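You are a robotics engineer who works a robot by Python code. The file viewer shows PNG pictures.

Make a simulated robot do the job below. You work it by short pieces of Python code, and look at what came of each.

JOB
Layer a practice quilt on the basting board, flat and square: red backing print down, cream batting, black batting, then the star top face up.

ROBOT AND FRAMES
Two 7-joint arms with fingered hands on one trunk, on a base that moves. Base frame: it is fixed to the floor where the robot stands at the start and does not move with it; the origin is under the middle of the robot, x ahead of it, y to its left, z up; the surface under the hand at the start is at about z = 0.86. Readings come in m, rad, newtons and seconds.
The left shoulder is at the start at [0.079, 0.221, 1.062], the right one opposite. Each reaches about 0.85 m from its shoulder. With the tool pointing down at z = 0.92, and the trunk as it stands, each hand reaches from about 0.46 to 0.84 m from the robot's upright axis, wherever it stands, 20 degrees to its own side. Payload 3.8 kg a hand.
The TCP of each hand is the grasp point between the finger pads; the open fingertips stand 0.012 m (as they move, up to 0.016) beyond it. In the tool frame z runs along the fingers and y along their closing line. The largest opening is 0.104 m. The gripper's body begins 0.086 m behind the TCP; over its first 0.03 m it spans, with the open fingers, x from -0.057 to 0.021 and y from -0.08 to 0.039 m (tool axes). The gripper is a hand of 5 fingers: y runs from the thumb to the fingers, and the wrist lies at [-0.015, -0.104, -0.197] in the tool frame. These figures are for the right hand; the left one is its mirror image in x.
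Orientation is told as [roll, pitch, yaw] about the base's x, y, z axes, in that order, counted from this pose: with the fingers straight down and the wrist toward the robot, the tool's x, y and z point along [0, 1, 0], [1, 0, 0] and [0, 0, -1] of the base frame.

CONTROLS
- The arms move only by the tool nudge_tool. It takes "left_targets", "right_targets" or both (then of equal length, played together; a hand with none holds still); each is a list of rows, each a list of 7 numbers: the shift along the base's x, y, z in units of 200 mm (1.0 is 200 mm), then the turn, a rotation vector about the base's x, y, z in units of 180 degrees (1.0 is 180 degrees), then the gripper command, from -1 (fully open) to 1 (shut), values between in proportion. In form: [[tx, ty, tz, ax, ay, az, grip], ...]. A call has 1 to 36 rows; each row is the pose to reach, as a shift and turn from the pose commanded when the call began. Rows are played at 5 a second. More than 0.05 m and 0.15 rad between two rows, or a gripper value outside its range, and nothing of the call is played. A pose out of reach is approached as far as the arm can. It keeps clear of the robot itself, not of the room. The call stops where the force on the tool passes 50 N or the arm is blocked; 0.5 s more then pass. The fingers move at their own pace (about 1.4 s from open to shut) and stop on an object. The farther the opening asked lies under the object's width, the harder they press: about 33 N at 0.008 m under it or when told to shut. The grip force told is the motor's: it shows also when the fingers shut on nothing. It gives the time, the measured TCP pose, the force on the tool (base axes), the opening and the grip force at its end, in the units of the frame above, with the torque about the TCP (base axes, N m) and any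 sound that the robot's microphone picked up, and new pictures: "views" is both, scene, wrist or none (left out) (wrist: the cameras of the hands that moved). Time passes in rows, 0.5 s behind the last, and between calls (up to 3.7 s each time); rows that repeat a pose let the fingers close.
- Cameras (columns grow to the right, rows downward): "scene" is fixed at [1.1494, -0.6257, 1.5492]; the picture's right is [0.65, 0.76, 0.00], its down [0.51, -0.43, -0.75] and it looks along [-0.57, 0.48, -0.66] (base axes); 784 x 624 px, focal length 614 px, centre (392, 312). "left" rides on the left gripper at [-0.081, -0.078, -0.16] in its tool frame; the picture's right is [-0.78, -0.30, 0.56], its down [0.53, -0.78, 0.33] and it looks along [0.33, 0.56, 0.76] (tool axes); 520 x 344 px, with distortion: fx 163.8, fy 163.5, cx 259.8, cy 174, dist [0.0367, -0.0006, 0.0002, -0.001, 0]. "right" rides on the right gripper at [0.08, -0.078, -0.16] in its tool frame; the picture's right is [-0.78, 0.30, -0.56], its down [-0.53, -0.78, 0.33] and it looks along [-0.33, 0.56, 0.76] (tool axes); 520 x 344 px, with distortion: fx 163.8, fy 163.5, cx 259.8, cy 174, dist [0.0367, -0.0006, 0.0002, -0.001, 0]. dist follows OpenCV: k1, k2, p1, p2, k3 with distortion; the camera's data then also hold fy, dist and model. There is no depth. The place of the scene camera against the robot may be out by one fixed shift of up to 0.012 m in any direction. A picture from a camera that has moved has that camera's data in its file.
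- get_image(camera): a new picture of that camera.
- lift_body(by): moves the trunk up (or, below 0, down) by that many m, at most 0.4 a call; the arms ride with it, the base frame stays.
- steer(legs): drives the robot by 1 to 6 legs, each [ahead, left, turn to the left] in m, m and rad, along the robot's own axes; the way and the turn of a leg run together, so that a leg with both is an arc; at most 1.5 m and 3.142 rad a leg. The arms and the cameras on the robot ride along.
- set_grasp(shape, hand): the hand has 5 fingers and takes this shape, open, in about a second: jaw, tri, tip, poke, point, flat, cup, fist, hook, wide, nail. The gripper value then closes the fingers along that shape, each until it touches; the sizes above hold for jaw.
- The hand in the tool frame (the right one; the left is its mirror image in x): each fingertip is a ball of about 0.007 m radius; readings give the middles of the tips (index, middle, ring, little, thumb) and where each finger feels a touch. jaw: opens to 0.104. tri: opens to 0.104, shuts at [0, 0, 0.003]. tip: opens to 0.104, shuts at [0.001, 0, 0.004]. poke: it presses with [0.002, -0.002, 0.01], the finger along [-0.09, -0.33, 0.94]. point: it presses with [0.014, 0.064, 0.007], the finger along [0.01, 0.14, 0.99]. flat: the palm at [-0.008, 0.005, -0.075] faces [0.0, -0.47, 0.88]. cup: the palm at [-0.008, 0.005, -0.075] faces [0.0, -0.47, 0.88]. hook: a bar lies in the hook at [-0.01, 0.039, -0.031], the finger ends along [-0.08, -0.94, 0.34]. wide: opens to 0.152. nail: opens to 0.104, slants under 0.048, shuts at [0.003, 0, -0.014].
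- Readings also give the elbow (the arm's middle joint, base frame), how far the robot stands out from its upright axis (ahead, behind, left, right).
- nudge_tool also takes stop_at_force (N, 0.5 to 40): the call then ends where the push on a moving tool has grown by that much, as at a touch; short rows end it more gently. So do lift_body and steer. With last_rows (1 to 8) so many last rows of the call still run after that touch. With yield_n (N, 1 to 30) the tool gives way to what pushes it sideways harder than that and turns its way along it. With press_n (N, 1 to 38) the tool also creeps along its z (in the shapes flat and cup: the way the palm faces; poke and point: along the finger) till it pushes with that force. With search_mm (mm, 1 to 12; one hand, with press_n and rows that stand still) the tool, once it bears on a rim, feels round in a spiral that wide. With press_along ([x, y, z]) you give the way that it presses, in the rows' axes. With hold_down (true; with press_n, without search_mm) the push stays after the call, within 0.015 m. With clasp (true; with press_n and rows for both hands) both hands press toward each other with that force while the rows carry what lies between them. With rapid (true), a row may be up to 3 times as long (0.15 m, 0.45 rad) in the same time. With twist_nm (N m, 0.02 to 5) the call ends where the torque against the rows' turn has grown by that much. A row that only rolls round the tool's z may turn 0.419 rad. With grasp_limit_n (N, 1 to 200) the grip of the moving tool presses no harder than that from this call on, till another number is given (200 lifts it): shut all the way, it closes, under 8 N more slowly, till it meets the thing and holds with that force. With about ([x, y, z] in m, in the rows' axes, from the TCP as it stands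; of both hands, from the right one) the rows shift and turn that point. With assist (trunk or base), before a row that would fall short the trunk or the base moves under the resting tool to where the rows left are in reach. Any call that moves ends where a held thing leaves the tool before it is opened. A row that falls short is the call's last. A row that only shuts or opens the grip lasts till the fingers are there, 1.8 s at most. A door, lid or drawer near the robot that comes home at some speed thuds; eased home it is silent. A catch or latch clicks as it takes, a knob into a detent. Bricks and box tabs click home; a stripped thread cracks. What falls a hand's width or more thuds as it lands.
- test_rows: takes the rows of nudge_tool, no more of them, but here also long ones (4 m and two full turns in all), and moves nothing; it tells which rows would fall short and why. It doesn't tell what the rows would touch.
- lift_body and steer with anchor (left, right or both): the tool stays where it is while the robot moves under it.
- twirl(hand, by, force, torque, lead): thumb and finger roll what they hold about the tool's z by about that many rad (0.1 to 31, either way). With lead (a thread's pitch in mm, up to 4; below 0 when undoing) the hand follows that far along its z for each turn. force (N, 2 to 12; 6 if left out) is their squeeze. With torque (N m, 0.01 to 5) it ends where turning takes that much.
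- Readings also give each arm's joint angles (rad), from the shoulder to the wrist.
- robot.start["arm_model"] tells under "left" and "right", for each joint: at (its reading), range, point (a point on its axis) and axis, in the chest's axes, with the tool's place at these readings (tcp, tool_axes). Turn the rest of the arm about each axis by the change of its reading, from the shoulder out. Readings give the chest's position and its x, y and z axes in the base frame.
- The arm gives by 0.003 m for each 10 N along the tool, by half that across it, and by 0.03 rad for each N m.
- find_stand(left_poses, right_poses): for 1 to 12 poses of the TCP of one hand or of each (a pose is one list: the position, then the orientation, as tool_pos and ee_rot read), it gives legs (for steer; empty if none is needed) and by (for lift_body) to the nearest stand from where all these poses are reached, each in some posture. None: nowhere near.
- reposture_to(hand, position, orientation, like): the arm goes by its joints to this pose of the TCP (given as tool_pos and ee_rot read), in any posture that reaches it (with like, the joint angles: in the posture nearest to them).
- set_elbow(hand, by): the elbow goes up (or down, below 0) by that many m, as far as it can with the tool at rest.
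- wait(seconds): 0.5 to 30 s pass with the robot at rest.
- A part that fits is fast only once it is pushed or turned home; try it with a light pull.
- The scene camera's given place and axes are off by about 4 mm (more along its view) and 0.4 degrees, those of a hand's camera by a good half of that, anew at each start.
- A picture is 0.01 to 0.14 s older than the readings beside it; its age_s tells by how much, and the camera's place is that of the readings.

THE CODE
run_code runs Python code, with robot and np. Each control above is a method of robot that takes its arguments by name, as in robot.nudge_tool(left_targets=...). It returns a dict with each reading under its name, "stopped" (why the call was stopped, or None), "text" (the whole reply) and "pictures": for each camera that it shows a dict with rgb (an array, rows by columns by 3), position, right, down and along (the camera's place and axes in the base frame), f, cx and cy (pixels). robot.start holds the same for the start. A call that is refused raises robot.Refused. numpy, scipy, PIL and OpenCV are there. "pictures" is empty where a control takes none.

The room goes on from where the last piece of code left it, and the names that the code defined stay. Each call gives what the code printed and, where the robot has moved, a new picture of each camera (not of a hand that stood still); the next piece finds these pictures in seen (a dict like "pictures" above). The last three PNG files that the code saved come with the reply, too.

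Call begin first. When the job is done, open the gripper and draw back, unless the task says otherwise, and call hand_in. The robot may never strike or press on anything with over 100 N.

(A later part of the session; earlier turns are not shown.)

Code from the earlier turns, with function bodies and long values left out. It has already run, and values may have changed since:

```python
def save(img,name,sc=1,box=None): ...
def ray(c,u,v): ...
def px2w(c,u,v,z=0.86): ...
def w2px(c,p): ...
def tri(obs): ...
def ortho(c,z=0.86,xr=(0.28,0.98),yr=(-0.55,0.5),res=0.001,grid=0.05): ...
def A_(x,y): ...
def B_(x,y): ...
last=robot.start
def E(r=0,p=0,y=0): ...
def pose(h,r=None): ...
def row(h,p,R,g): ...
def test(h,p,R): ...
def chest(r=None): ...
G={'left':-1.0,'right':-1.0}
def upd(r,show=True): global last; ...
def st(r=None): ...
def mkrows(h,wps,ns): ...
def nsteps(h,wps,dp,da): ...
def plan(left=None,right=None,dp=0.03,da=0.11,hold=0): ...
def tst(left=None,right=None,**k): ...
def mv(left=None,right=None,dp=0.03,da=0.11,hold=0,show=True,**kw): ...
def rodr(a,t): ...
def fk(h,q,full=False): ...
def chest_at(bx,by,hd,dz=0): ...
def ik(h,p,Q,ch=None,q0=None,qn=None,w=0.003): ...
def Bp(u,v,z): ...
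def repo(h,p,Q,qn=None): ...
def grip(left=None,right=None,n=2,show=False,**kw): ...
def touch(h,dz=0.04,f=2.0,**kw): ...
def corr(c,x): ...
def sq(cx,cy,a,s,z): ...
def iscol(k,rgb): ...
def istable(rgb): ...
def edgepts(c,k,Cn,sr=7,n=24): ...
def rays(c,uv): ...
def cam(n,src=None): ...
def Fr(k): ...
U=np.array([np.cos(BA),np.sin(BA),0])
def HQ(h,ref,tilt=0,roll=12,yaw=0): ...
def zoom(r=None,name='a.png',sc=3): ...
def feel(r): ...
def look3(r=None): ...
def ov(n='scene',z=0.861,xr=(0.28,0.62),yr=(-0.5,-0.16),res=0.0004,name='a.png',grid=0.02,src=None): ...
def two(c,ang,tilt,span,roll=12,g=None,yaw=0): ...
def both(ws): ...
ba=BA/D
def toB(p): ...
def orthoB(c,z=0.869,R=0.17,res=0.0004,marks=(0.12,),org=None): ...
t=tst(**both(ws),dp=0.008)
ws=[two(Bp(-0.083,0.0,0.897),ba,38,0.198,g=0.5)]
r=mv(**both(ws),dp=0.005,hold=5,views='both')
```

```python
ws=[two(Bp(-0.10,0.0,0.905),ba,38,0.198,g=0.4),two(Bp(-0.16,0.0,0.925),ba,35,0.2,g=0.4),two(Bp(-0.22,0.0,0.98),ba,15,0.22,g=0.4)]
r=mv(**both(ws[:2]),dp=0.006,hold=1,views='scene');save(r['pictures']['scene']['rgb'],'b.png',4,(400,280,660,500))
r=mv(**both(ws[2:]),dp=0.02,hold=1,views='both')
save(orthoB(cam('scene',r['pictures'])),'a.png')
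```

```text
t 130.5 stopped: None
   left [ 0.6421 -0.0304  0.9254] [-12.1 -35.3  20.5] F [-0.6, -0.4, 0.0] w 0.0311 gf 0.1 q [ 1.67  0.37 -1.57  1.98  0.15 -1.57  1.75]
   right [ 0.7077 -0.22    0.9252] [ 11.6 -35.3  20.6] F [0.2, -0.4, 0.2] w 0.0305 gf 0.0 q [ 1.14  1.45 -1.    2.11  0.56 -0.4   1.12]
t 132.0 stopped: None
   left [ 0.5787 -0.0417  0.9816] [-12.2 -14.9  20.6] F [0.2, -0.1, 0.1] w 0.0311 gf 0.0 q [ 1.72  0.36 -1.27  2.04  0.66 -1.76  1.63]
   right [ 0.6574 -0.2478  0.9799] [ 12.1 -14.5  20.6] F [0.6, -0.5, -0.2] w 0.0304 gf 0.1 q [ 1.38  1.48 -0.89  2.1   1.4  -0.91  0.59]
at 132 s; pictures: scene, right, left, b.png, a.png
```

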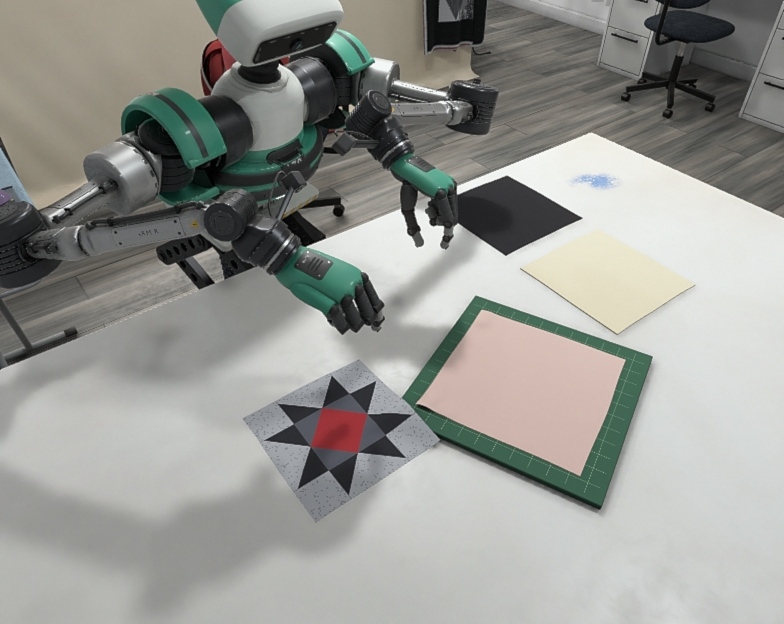

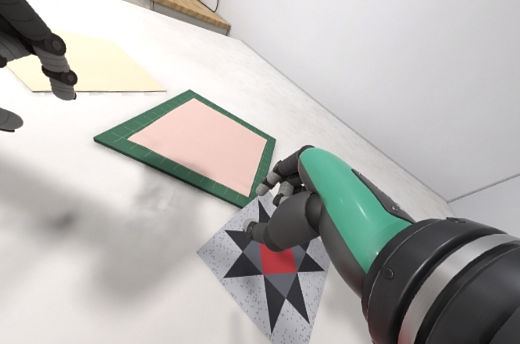

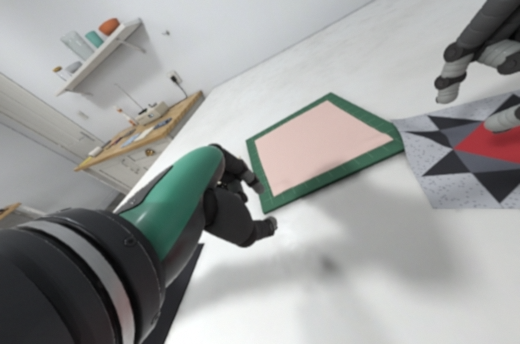

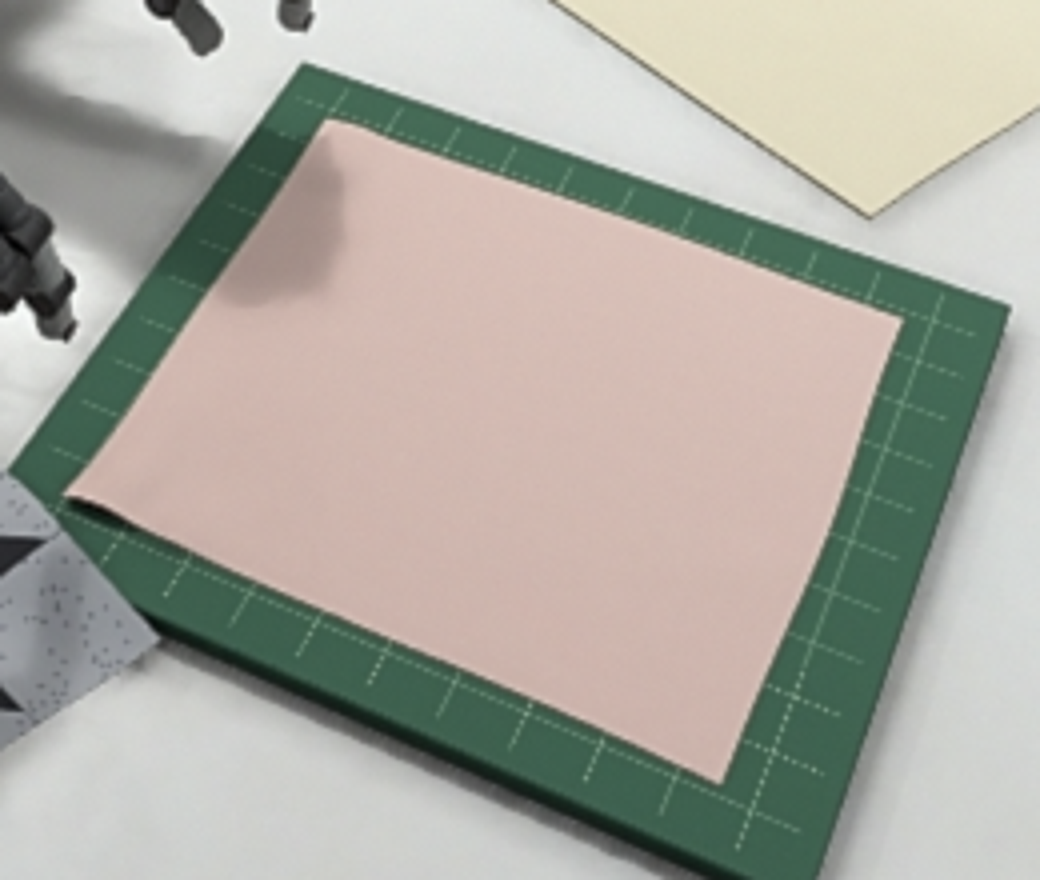

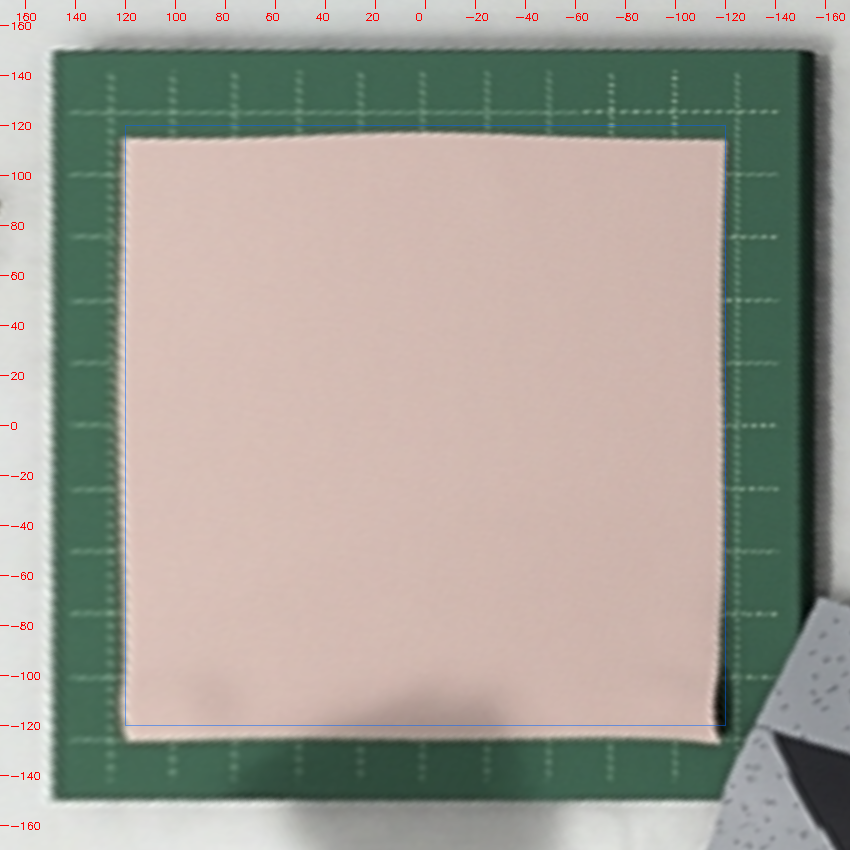

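```python
r=mv(right=(Bp(-0.12,-0.20,0.93),HQ('right',ba,5,20),0.4),dp=0.02,hold=3,views='both')
save(r['pictures']['right']['rgb'],'b.png',3,(0,40,340,320))
save(r['pictures']['scene']['rgb'],'c.png',6,(390,350,530,460))
```

```text
t 135.2 stopped: None
   left [ 0.5789 -0.0417  0.9816] [-12.2 -14.9  20.6] F [-0.6, -1.0, -0.2] w 0.0311 gf 0.1 q [ 1.73  0.35 -1.27  2.04  0.66 -1.77  1.63]
   right [ 0.7844 -0.2972  0.9288] [20.1 -4.9 19.9] F [0.0, 0.6, 0.6] w 0.0304 gf 0.1 q [ 1.45  1.09 -0.94  1.34  1.62 -1.07  0.1 ]
at 135 s; pictures: scene, right, b.png, c.png
```

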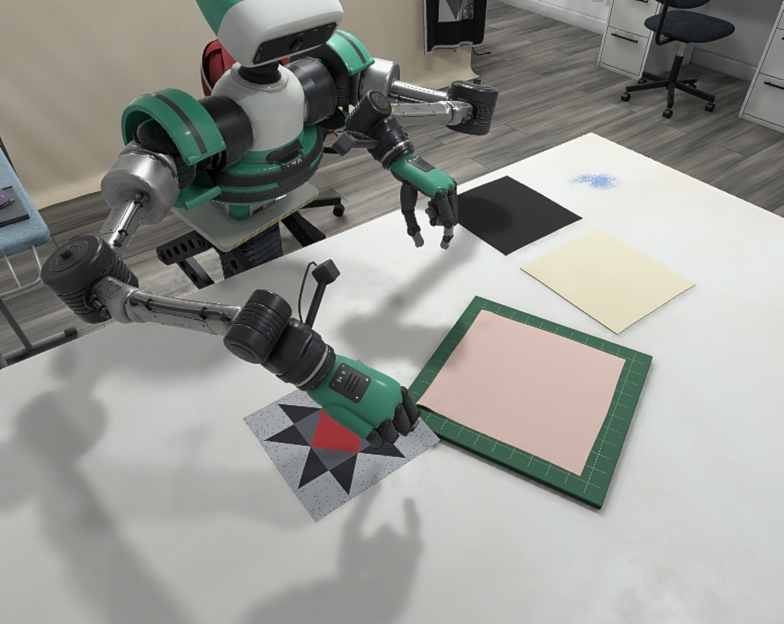

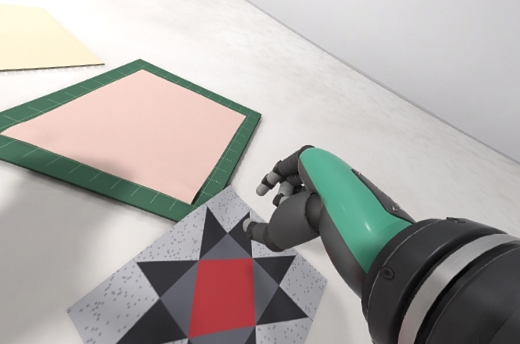

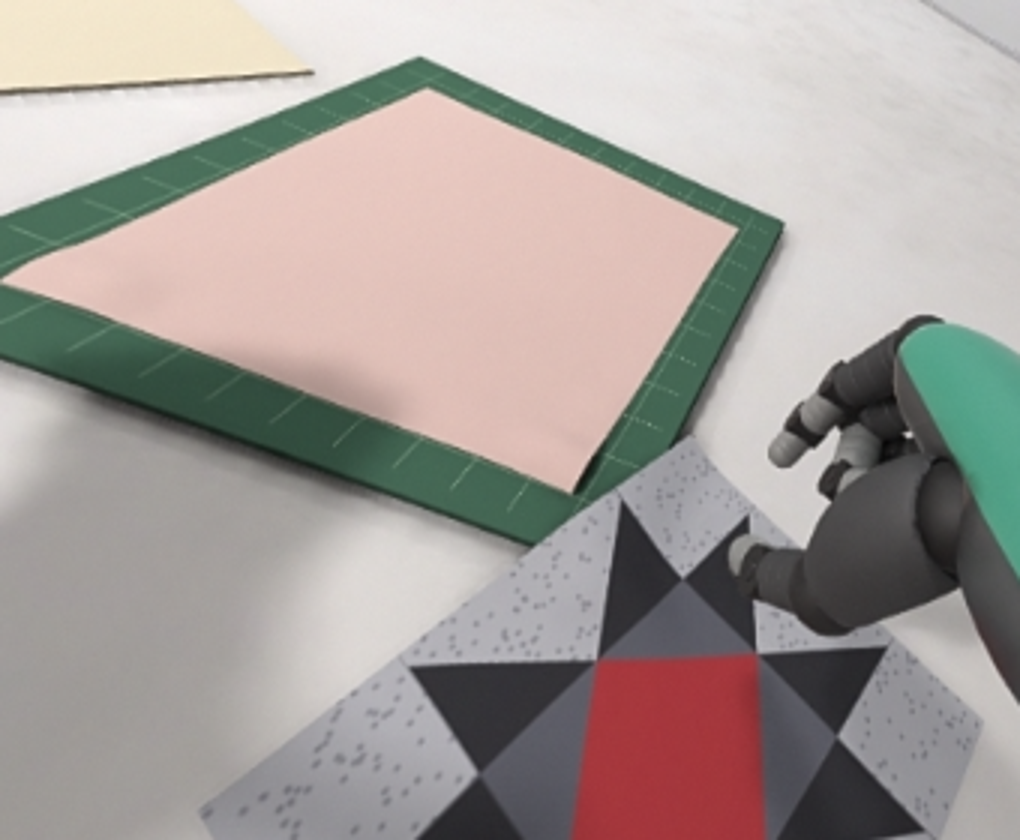

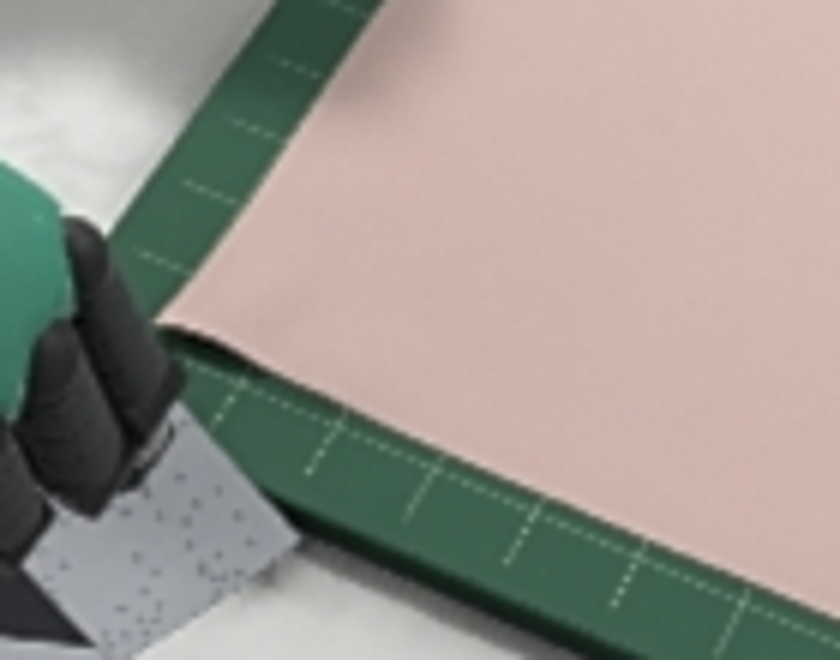

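```python
r=mv(right=(Bp(-0.12,-0.14,0.94),HQ('right',ba,10,10),0.4),dp=0.02)
r=upd(robot.set_grasp(shape='poke',hand='right'));G['right']=-1;print(r['right_fingertips'],r['right_grip_width'])
r=grip(right=1,n=3);print(r['right_fingertips'],r['right_grip_width'])
```

```text
t 136.5 stopped: None
   left [ 0.5784 -0.0418  0.9815] [-12.2 -14.9  20.6] F [-0.1, 1.4, 0.6] w 0.0311 gf 0.0 q [ 1.72  0.36 -1.28  2.04  0.66 -1.76  1.63]
   right [ 0.7599 -0.2419  0.9408] [  9.6 -10.1  20.7] F [-0.7, -0.2, 0.4] w 0.0304 gf 0.0 q [ 1.47  1.13 -1.01  1.66  1.32 -1.    0.39]
t 138.1 stopped: None
   left [ 0.5788 -0.0418  0.9816] [-12.2 -14.9  20.6] F [-0.7, 0.2, 0.3] w 0.0311 gf 0.1 q [ 1.72  0.36 -1.28  2.04  0.66 -1.76  1.63]
   right [ 0.7602 -0.2421  0.9409] [  9.8 -10.1  20.9] F [-0.8, -0.1, 0.6] w 0.0 gf 0.0 q [ 1.47  1.13 -1.01  1.66  1.32 -1.    0.39]
[[0.0013, 0.0042, 0.0038], [-0.0081, -0.0041, -0.0421], [-0.0249, -0.0064, -0.0521], [-0.0393, -0.0101, -0.055], [0.0105, -0.0001, -0.0383]] 0.0
[[0.002, 0.0001, 0.0026], [-0.0087, -0.0038, -0.0465], [-0.0253, -0.0067, -0.0545], [-0.0362, -0.009, -0.0614], [0.0064, -0.0038, -0.0409]] 0.0
at 139 s; pictures: scene, right
```

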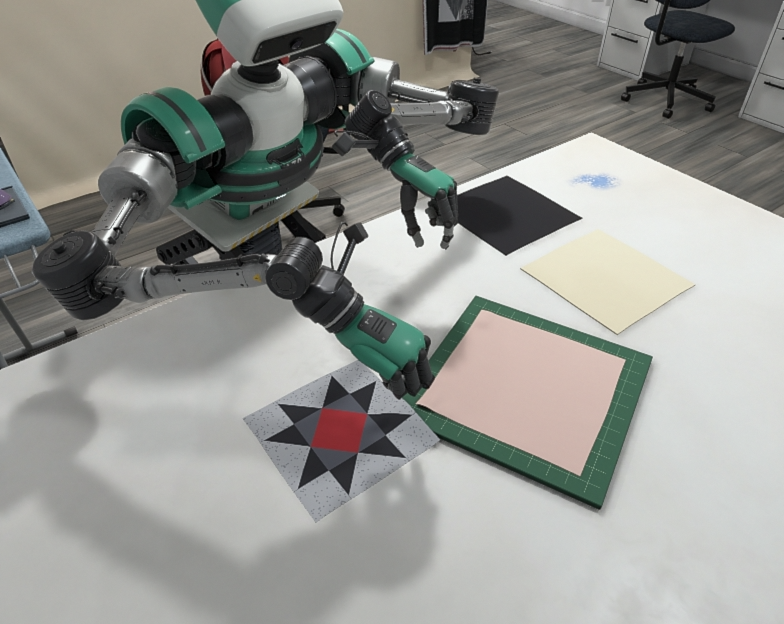

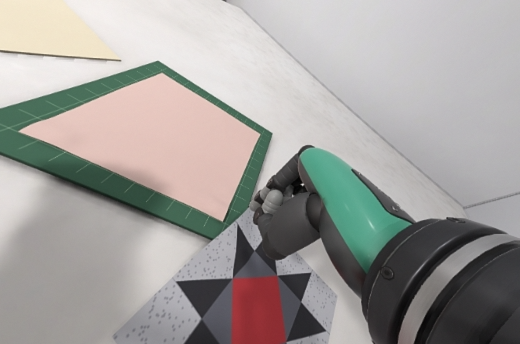

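```python
r=mv(right=(Bp(-0.112,-0.114,0.893),HQ('right',ba,10,5),1),dp=0.015,hold=1)
r=touch('right',0.02,3.0);feel(r)
r=grip(right=1,n=8,show=True,press_n=4,press_along=[0,0,-1],views='scene');feel(r)
save(r['pictures']['scene']['rgb'],'b.png',6,(390,350,530,460))
p,Q=pose('right');print(toB(p))
r=mv(right=[(p+[0,0,0.02],Q,1),(Bp(-0.2,-0.14,0.97),Q,1)],dp=0.01,views='scene')
save(r['pictures']['scene']['rgb'],'c.png',6,(390,350,530,460))
```

```text
t 140.0 stopped: None
   left [ 0.579  -0.0416  0.9815] [-12.2 -14.9  20.6] F [-0.7, 0.6, -0.7] w 0.0311 gf 0.1 q [ 1.72  0.36 -1.28  2.04  0.66 -1.76  1.63]
   right [ 0.7585 -0.2149  0.8927] [ 5.2 -9.9 20.2] F [0.4, 0.7, 1.0] w 0.0 gf 0.0 q [ 1.42  1.07 -1.07  1.71  1.11 -0.97  0.53]
t 141.9 stopped: stopped in row 7 (right hand): the force on the tool changed by as much as was asked; the commanded pose now lies on the row's line, as far along as the tool got
   left [ 0.5785 -0.0418  0.9817] [-12.2 -14.9  20.6] F [-1.1, 0.5, -0.5] w 0.0311 gf 0.0 q [ 1.72  0.36 -1.28  2.04  0.66 -1.76  1.63]
   right [ 0.7587 -0.2158  0.8797] [  5.2 -10.   20.2] F [-0.2, -0.8, 1.7] w 0.0 gf 0.1 q [ 1.4   1.07 -1.07  1.7   1.09 -0.95  0.53]
   left idx [-0.0002, 0.0216, 0.0045] th [-0.0004, -0.0238, 0.0034] touch None mean None
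   right idx [0.002, 0.0001, 0.0026] th [0.0064, -0.0038, -0.0409] touch None mean None
t 144.0 stopped: None
   left [ 0.5786 -0.0416  0.9817] [-12.2 -14.9  20.6] F [0.2, 0.5, 0.5] w 0.0311 gf 0.1 q [ 1.72  0.36 -1.28  2.04  0.66 -1.76  1.63]
   right [ 0.7592 -0.2156  0.8792] [  5.2 -10.   20.3] F [0.5, 1.2, 3.6] w 0.0 gf 0.1 q [ 1.39  1.07 -1.07  1.7   1.09 -0.94  0.53]
   left idx [-0.0002, 0.0216, 0.0045] th [-0.0004, -0.0238, 0.0034] touch None mean [0.15, -0.02, -0.17]
   right idx [0.0021, -0.0002, 0.002] th [0.0064, -0.0038, -0.0409] touch None mean [0.22, 0.04, 3.44]
[-0.1125 -0.1148  0.8792]
t 147.4 stopped: None
   left [ 0.5786 -0.0418  0.9817] [-12.2 -14.9  20.6] F [-0.2, 0.6, -0.8] w 0.0311 gf 0.0 q [ 1.72  0.36 -1.28  2.04  0.66 -1.76  1.63]
   right [ 0.6854 -0.2694  0.969 ] [  5.1 -10.1  20.2] F [0.5, -0.5, 0.2] w 0.0 gf 0.0 q [ 1.44  1.37 -0.93  1.98  1.32 -1.08  0.51]
at 147 s; pictures: scene, right, b.png, c.png
```

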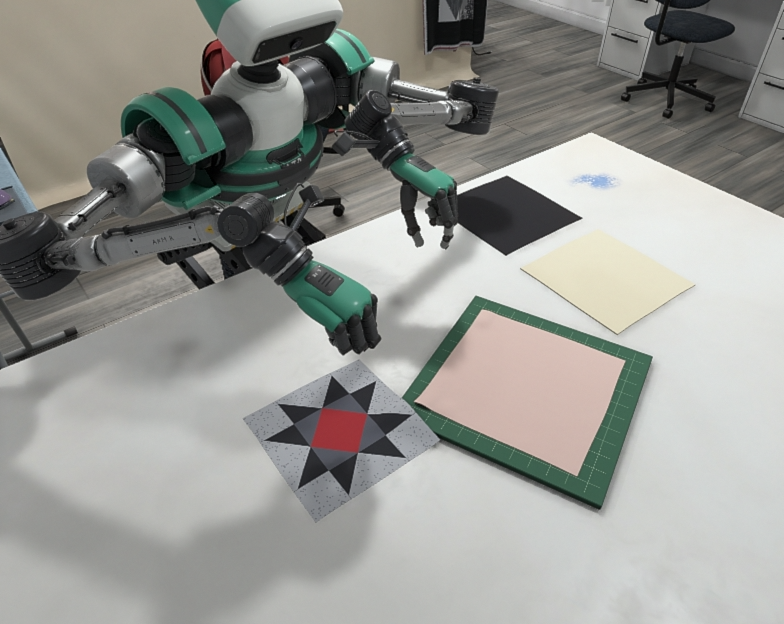

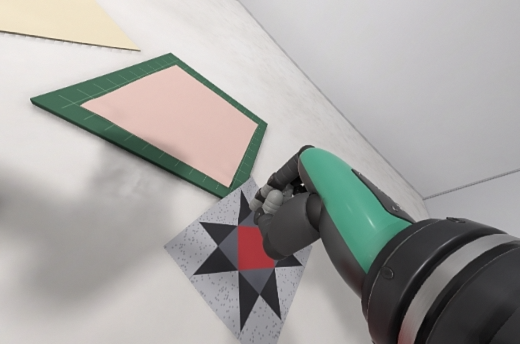

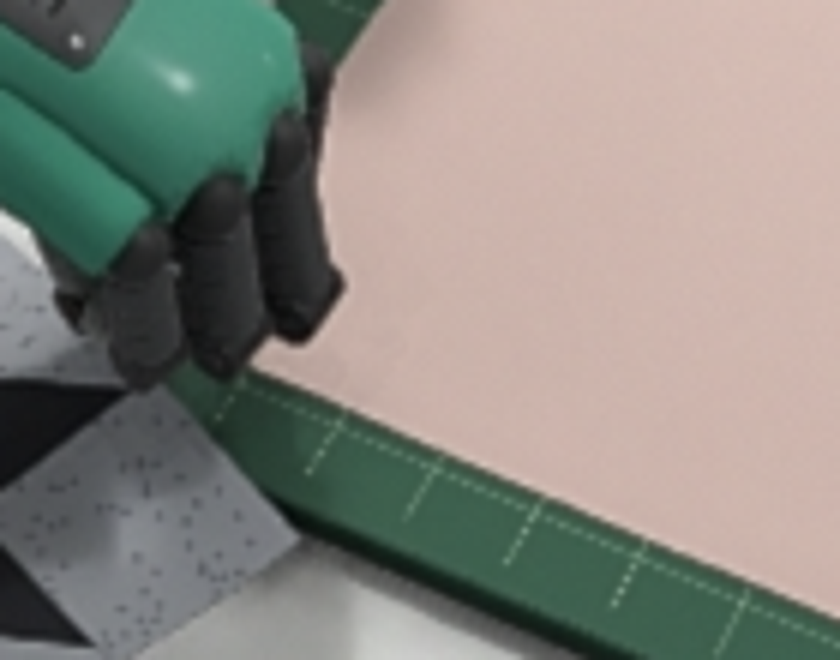

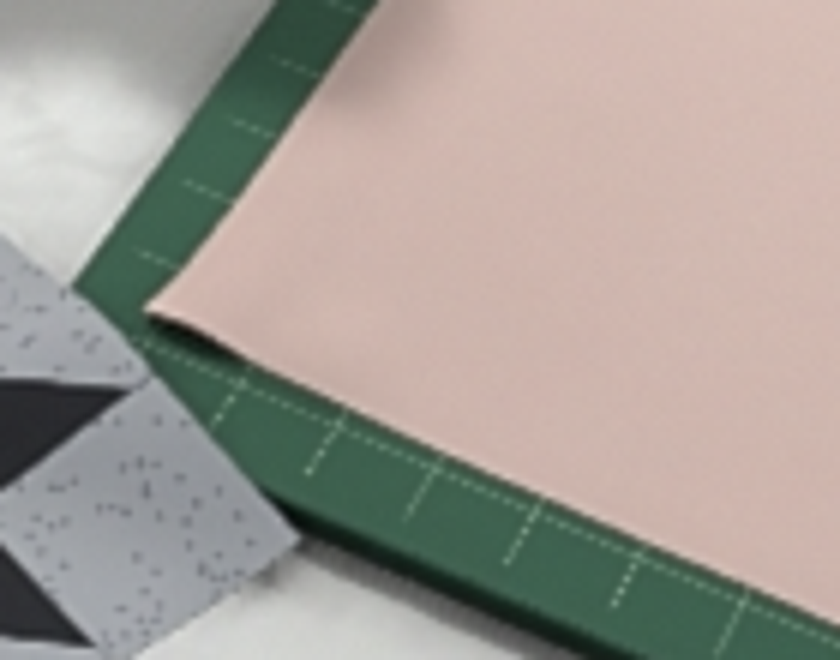

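```python
save(orthoB(cam('scene'),z=0.870),'a.png');save(orthoB(cam('right'),z=0.870),'b.png')
```

```text
at 147 s; pictures: a.png, b.png
```

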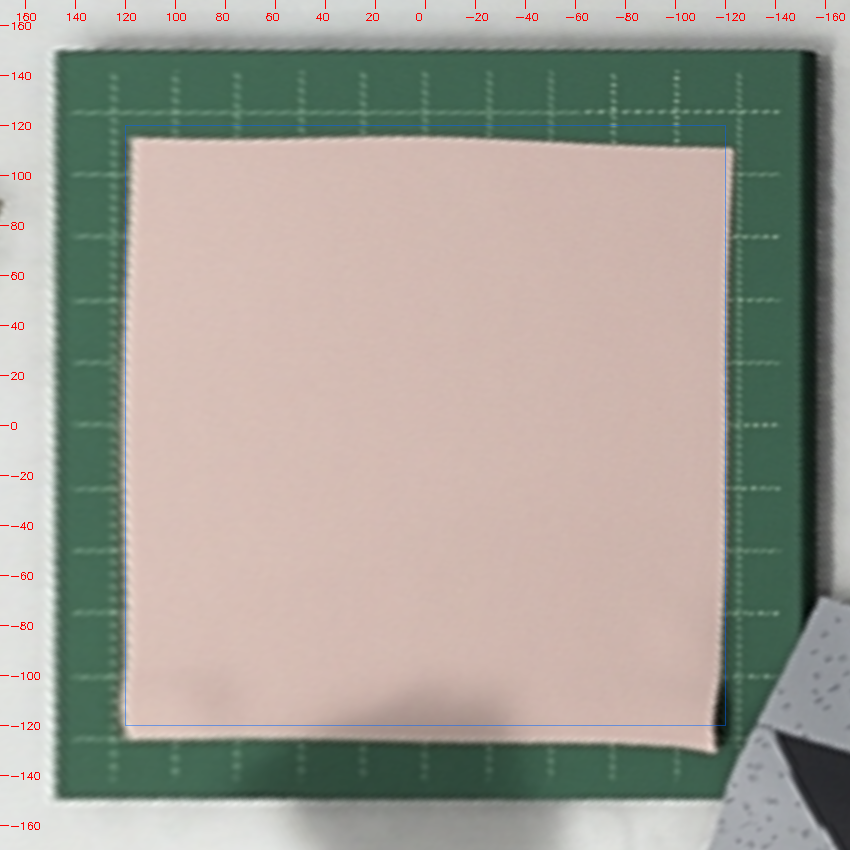

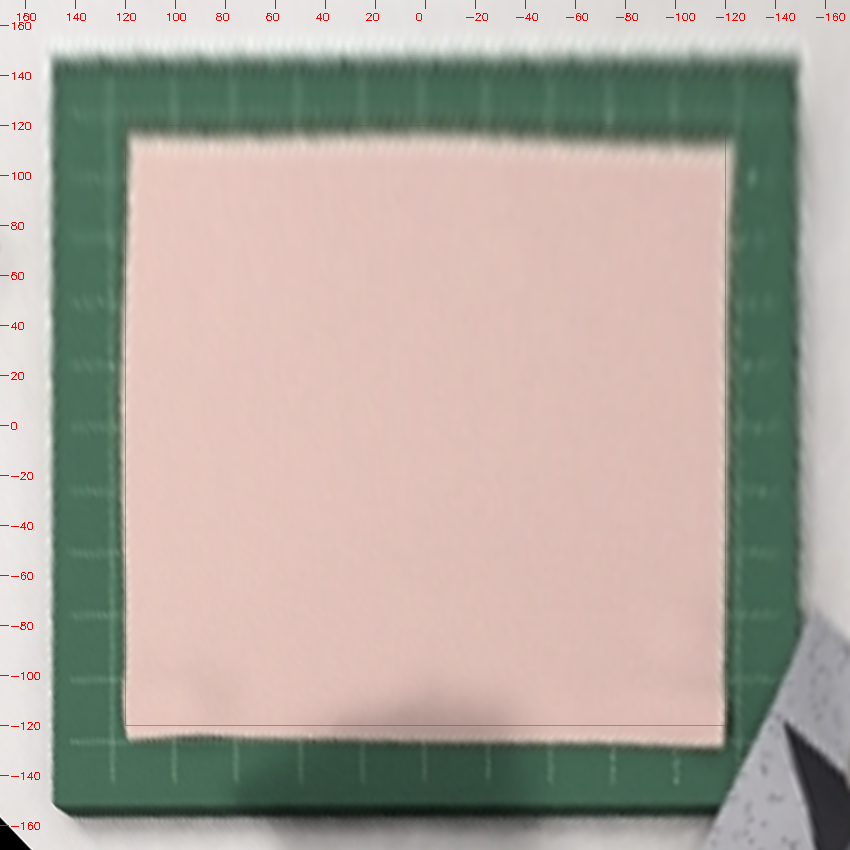

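```python
r=grip(right=-1,n=3);print(r['right_fingertips'])
Qp=HQ('right',ba,20,5)
w=[(Bp(0.03,-0.02,0.93),Qp,-1),(Bp(0.03,-0.02,0.892),Qp,-1)]
print(tst(right=w))
r=mv(right=w,dp=0.02,hold=1)
r=touch('right',0.02,2.0);feel(r)
r=grip(right=-1,n=4,show=True,press_n=2,press_along=[0,0,-1],views='scene');feel(r)
save(orthoB(cam('scene',r['pictures']),z=0.870),'a.png')
p,Q=pose('right');print(toB(p))
r=mv(right=(p+U*0.0065,Q,-1),dp=0.001,hold=1,press_n=2,press_along=[0,0,-1],views='scene');print(toB(pose('right')[0]))
save(orthoB(cam('scene',r['pictures']),z=0.870),'b.png')
```

```text
[[0.0032, -0.0005, 0.0034], [-0.0087, -0.0038, -0.0465], [-0.0253, -0.0067, -0.0545], [-0.0362, -0.009, -0.0614], [0.0064, -0.0038, -0.0409]]
every row is in reach
t 156.8 stopped: None
   left [ 0.5787 -0.0417  0.9817] [-12.2 -14.9  20.6] F [0.6, 0.5, -0.2] w 0.0311 gf 0.1 q [ 1.72  0.36 -1.28  2.04  0.66 -1.76  1.63]
   right [ 0.8616 -0.0774  0.8905] [  4.9 -19.9  20.3] F [0.1, 0.1, 0.6] w 0.0 gf 0.0 q [ 1.5   0.56 -1.12  1.21  0.82 -0.8   0.57]
t 158.7 stopped: stopped in row 7 (right hand): the force on the tool changed by as much as was asked; the commanded pose now lies on the row's line, as far along as the tool got
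   left [ 0.5786 -0.0418  0.9816] [-12.2 -14.9  20.6] F [0.0, -0.4, -0.2] w 0.0311 gf 0.0 q [ 1.72  0.36 -1.28  2.04  0.66 -1.76  1.63]
   right [ 0.8599 -0.0776  0.8793] [  4.9 -19.9  20.3] F [0.1, -0.1, 0.7] w 0.0 gf 0.1 q [ 1.48  0.55 -1.12  1.2   0.81 -0.78  0.57]
   left idx [-0.0002, 0.0216, 0.0045] th [-0.0004, -0.0238, 0.0034] touch None mean None
   right idx [0.002, -0.0008, 0.0033] th [0.0064, -0.0038, -0.0409] touch None mean None
t 159.9 stopped: None
   left [ 0.5785 -0.0417  0.9817] [-12.2 -14.9  20.6] F [-0.7, -0.7, 0.3] w 0.0311 gf 0.1 q [ 1.72  0.36 -1.28  2.04  0.66 -1.76  1.63]
   right [ 0.8602 -0.0763  0.8802] [  5.  -19.9  20.3] F [0.8, 0.3, 3.7] w 0.0 gf 0.1 q [ 1.48  0.56 -1.11  1.2   0.8  -0.78  0.57]
   left idx [-0.0002, 0.0216, 0.0045] th [-0.0004, -0.0238, 0.0034] touch None mean [0.03, 0.09, 0.06]
   right idx [0.0039, -0.0069, -0.0001] th [0.0064, -0.0038, -0.0409] touch None mean [0.35, 0.39, 2.12]
[ 0.0307 -0.0194  0.8802]
t 162.0 stopped: None
   left [ 0.5786 -0.0417  0.9816] [-12.2 -14.9  20.6] F [-0.7, 0.2, -0.8] w 0.0311 gf 0.1 q [ 1.72  0.36 -1.28  2.04  0.66 -1.76  1.63]
   right [ 0.8666 -0.0753  0.8791] [  5.  -19.9  20.2] F [-1.1, -0.6, 2.0] w 0.0 gf 0.0 q [ 1.49  0.53 -1.11  1.16  0.82 -0.78  0.55]
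[ 0.037  -0.0207  0.8791]
at 162 s; pictures: scene, right, a.png, b.png
```

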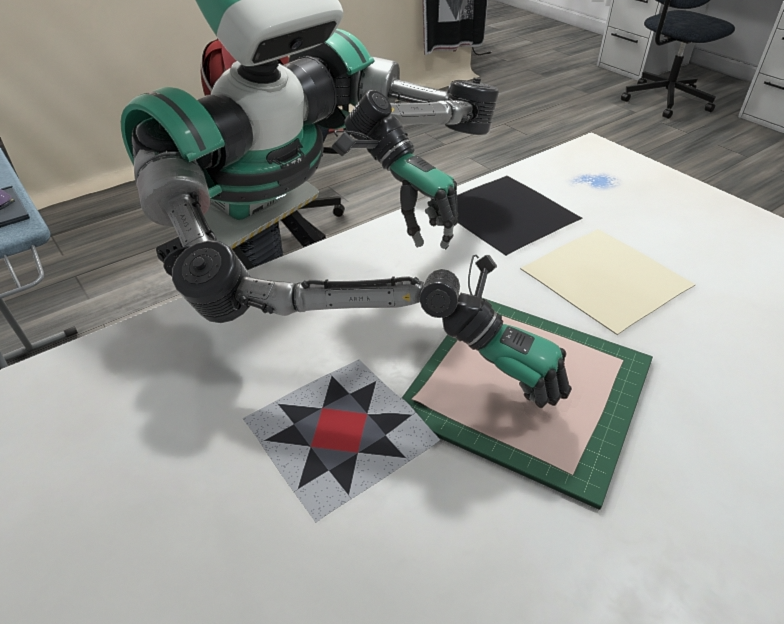

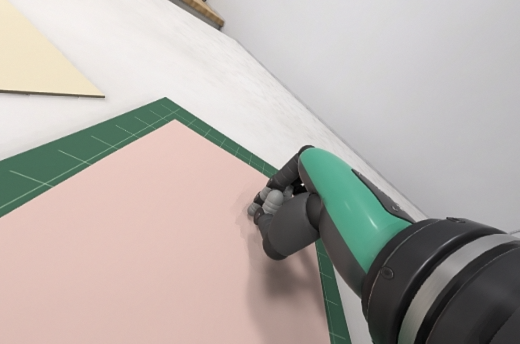

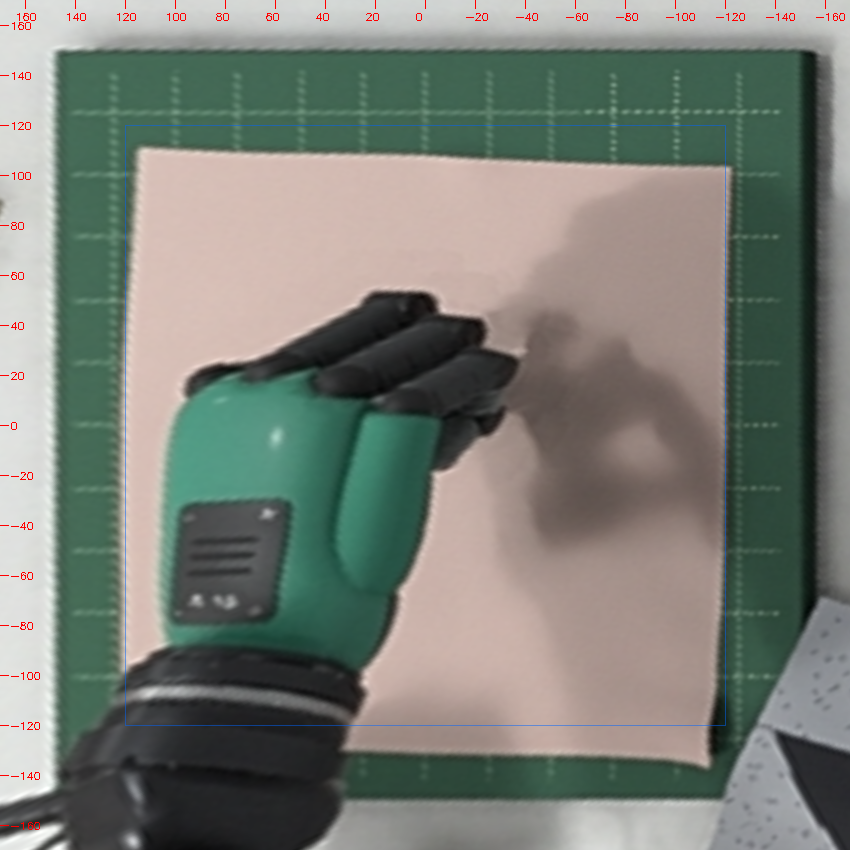

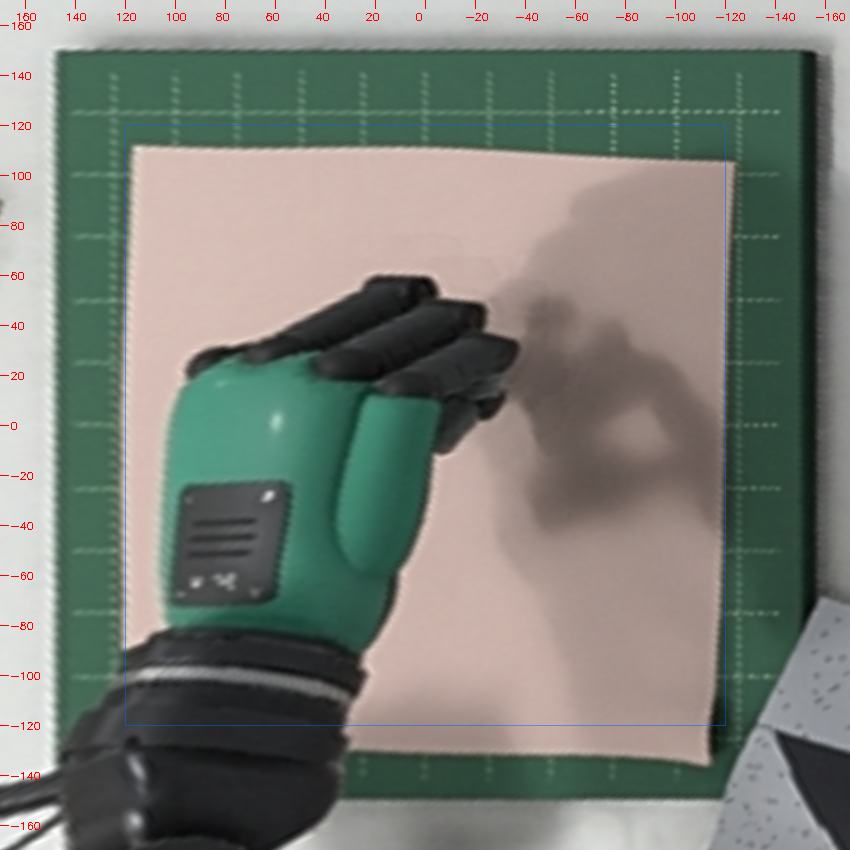

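```python
p,Q=pose('right')
r=mv(right=(p+U*0.010,Q,-1),dp=0.001,hold=1,press_n=2,press_along=[0,0,-1],views='scene');print(toB(pose('right')[0]));feel(r)
save(orthoB(cam('scene',r['pictures']),z=0.870),'b.png')
```

```text
t 164.7 stopped: None
   left [ 0.5787 -0.0418  0.9816] [-12.2 -14.9  20.6] F [0.0, -0.1, 0.1] w 0.0311 gf 0.0 q [ 1.72  0.36 -1.28  2.04  0.66 -1.76  1.63]
   right [ 0.8746 -0.0708  0.8789] [  5.  -19.9  20.2] F [-0.4, -1.1, 0.3] w 0.0 gf 0.1 q [ 1.5   0.49 -1.11  1.09  0.83 -0.76  0.52]
[ 0.0461 -0.0193  0.8789]
   left idx [-0.0002, 0.0216, 0.0045] th [-0.0004, -0.0238, 0.0034] touch None mean None
   right idx [0.003, -0.0048, 0.0003] th [0.0064, -0.0038, -0.0409] touch None mean None
at 165 s; pictures: scene, right, b.png
```

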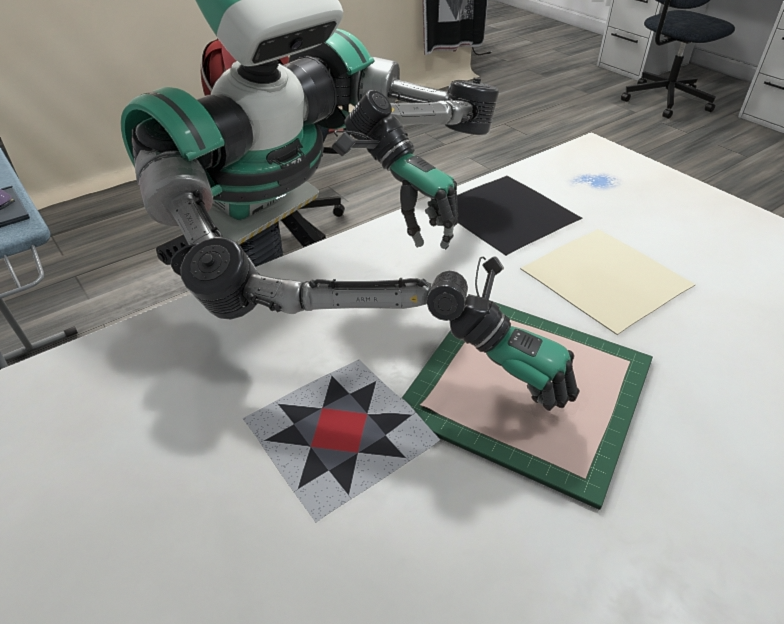

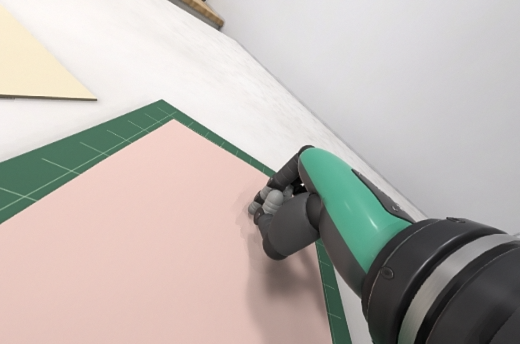

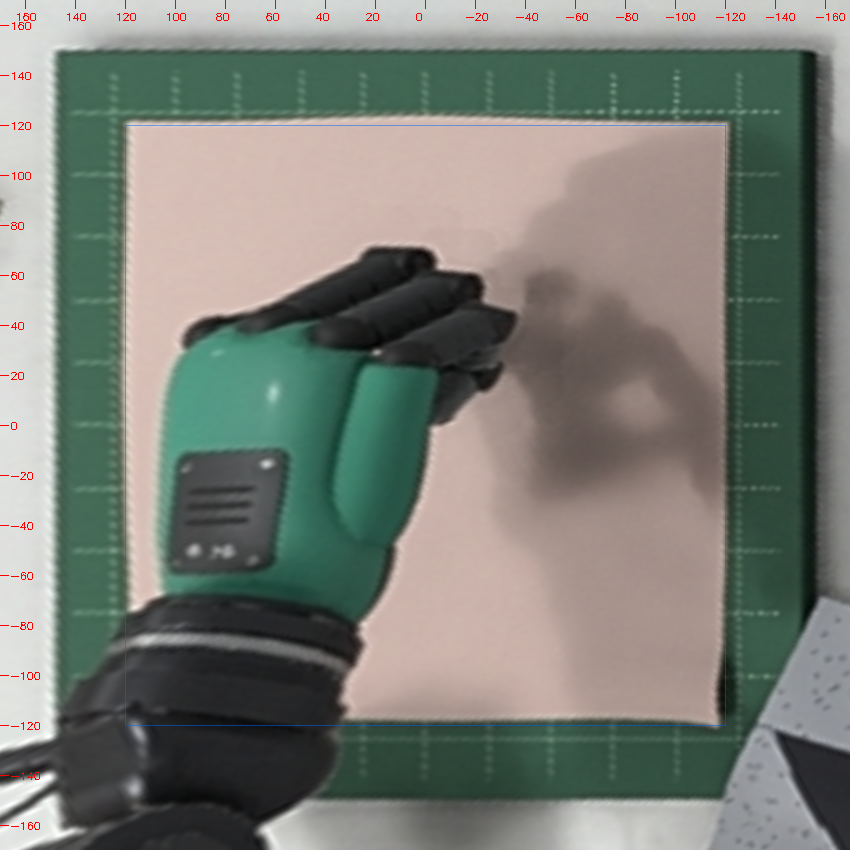

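```python
p,Q=pose('right')
r=mv(right=[(p+[0,0,0.005]-U*0.003,Q,-1),(p+[0,0,0.02]-U*0.003,Q,-1)],dp=0.003,hold=1)
r=mv(right=[(p+[0,0,0.06]-U*0.02,Q,-1),(Bp(-0.22,-0.12,0.98),HQ('right',ba,10,12),-1)],dp=0.025,hold=1,views='scene')
save(orthoB(cam('scene',r['pictures']),z=0.870),'b.png')
r=upd(robot.set_grasp(shape='tip',hand='right'),False);G['right']=-1
```

```text
t 166.7 stopped: None
   left [ 0.5788 -0.0418  0.9816] [-12.2 -14.9  20.6] F [0.4, 0.0, 0.2] w 0.0311 gf 0.0 q [ 1.72  0.36 -1.28  2.04  0.66 -1.76  1.63]
   right [ 0.8717 -0.0706  0.8988] [  5.  -19.9  20.2] F [-0.6, 0.5, 0.0] w 0.0 gf 0.1 q [ 1.52  0.51 -1.1   1.12  0.84 -0.8   0.52]
t 170.0 stopped: None
   left [ 0.5787 -0.0418  0.9817] [-12.2 -14.9  20.6] F [1.5, 0.5, -1.9] w 0.0311 gf 0.0 q [ 1.72  0.36 -1.28  2.04  0.66 -1.76  1.63]
   right [ 0.6626 -0.2581  0.9777] [ 11.7 -10.4  20.5] F [0.5, 0.7, -0.2] w 0.0 gf 0.0 q [ 1.34  1.44 -0.82  2.04  1.44 -1.02  0.53]
at 171 s; pictures: scene, right, b.png
```

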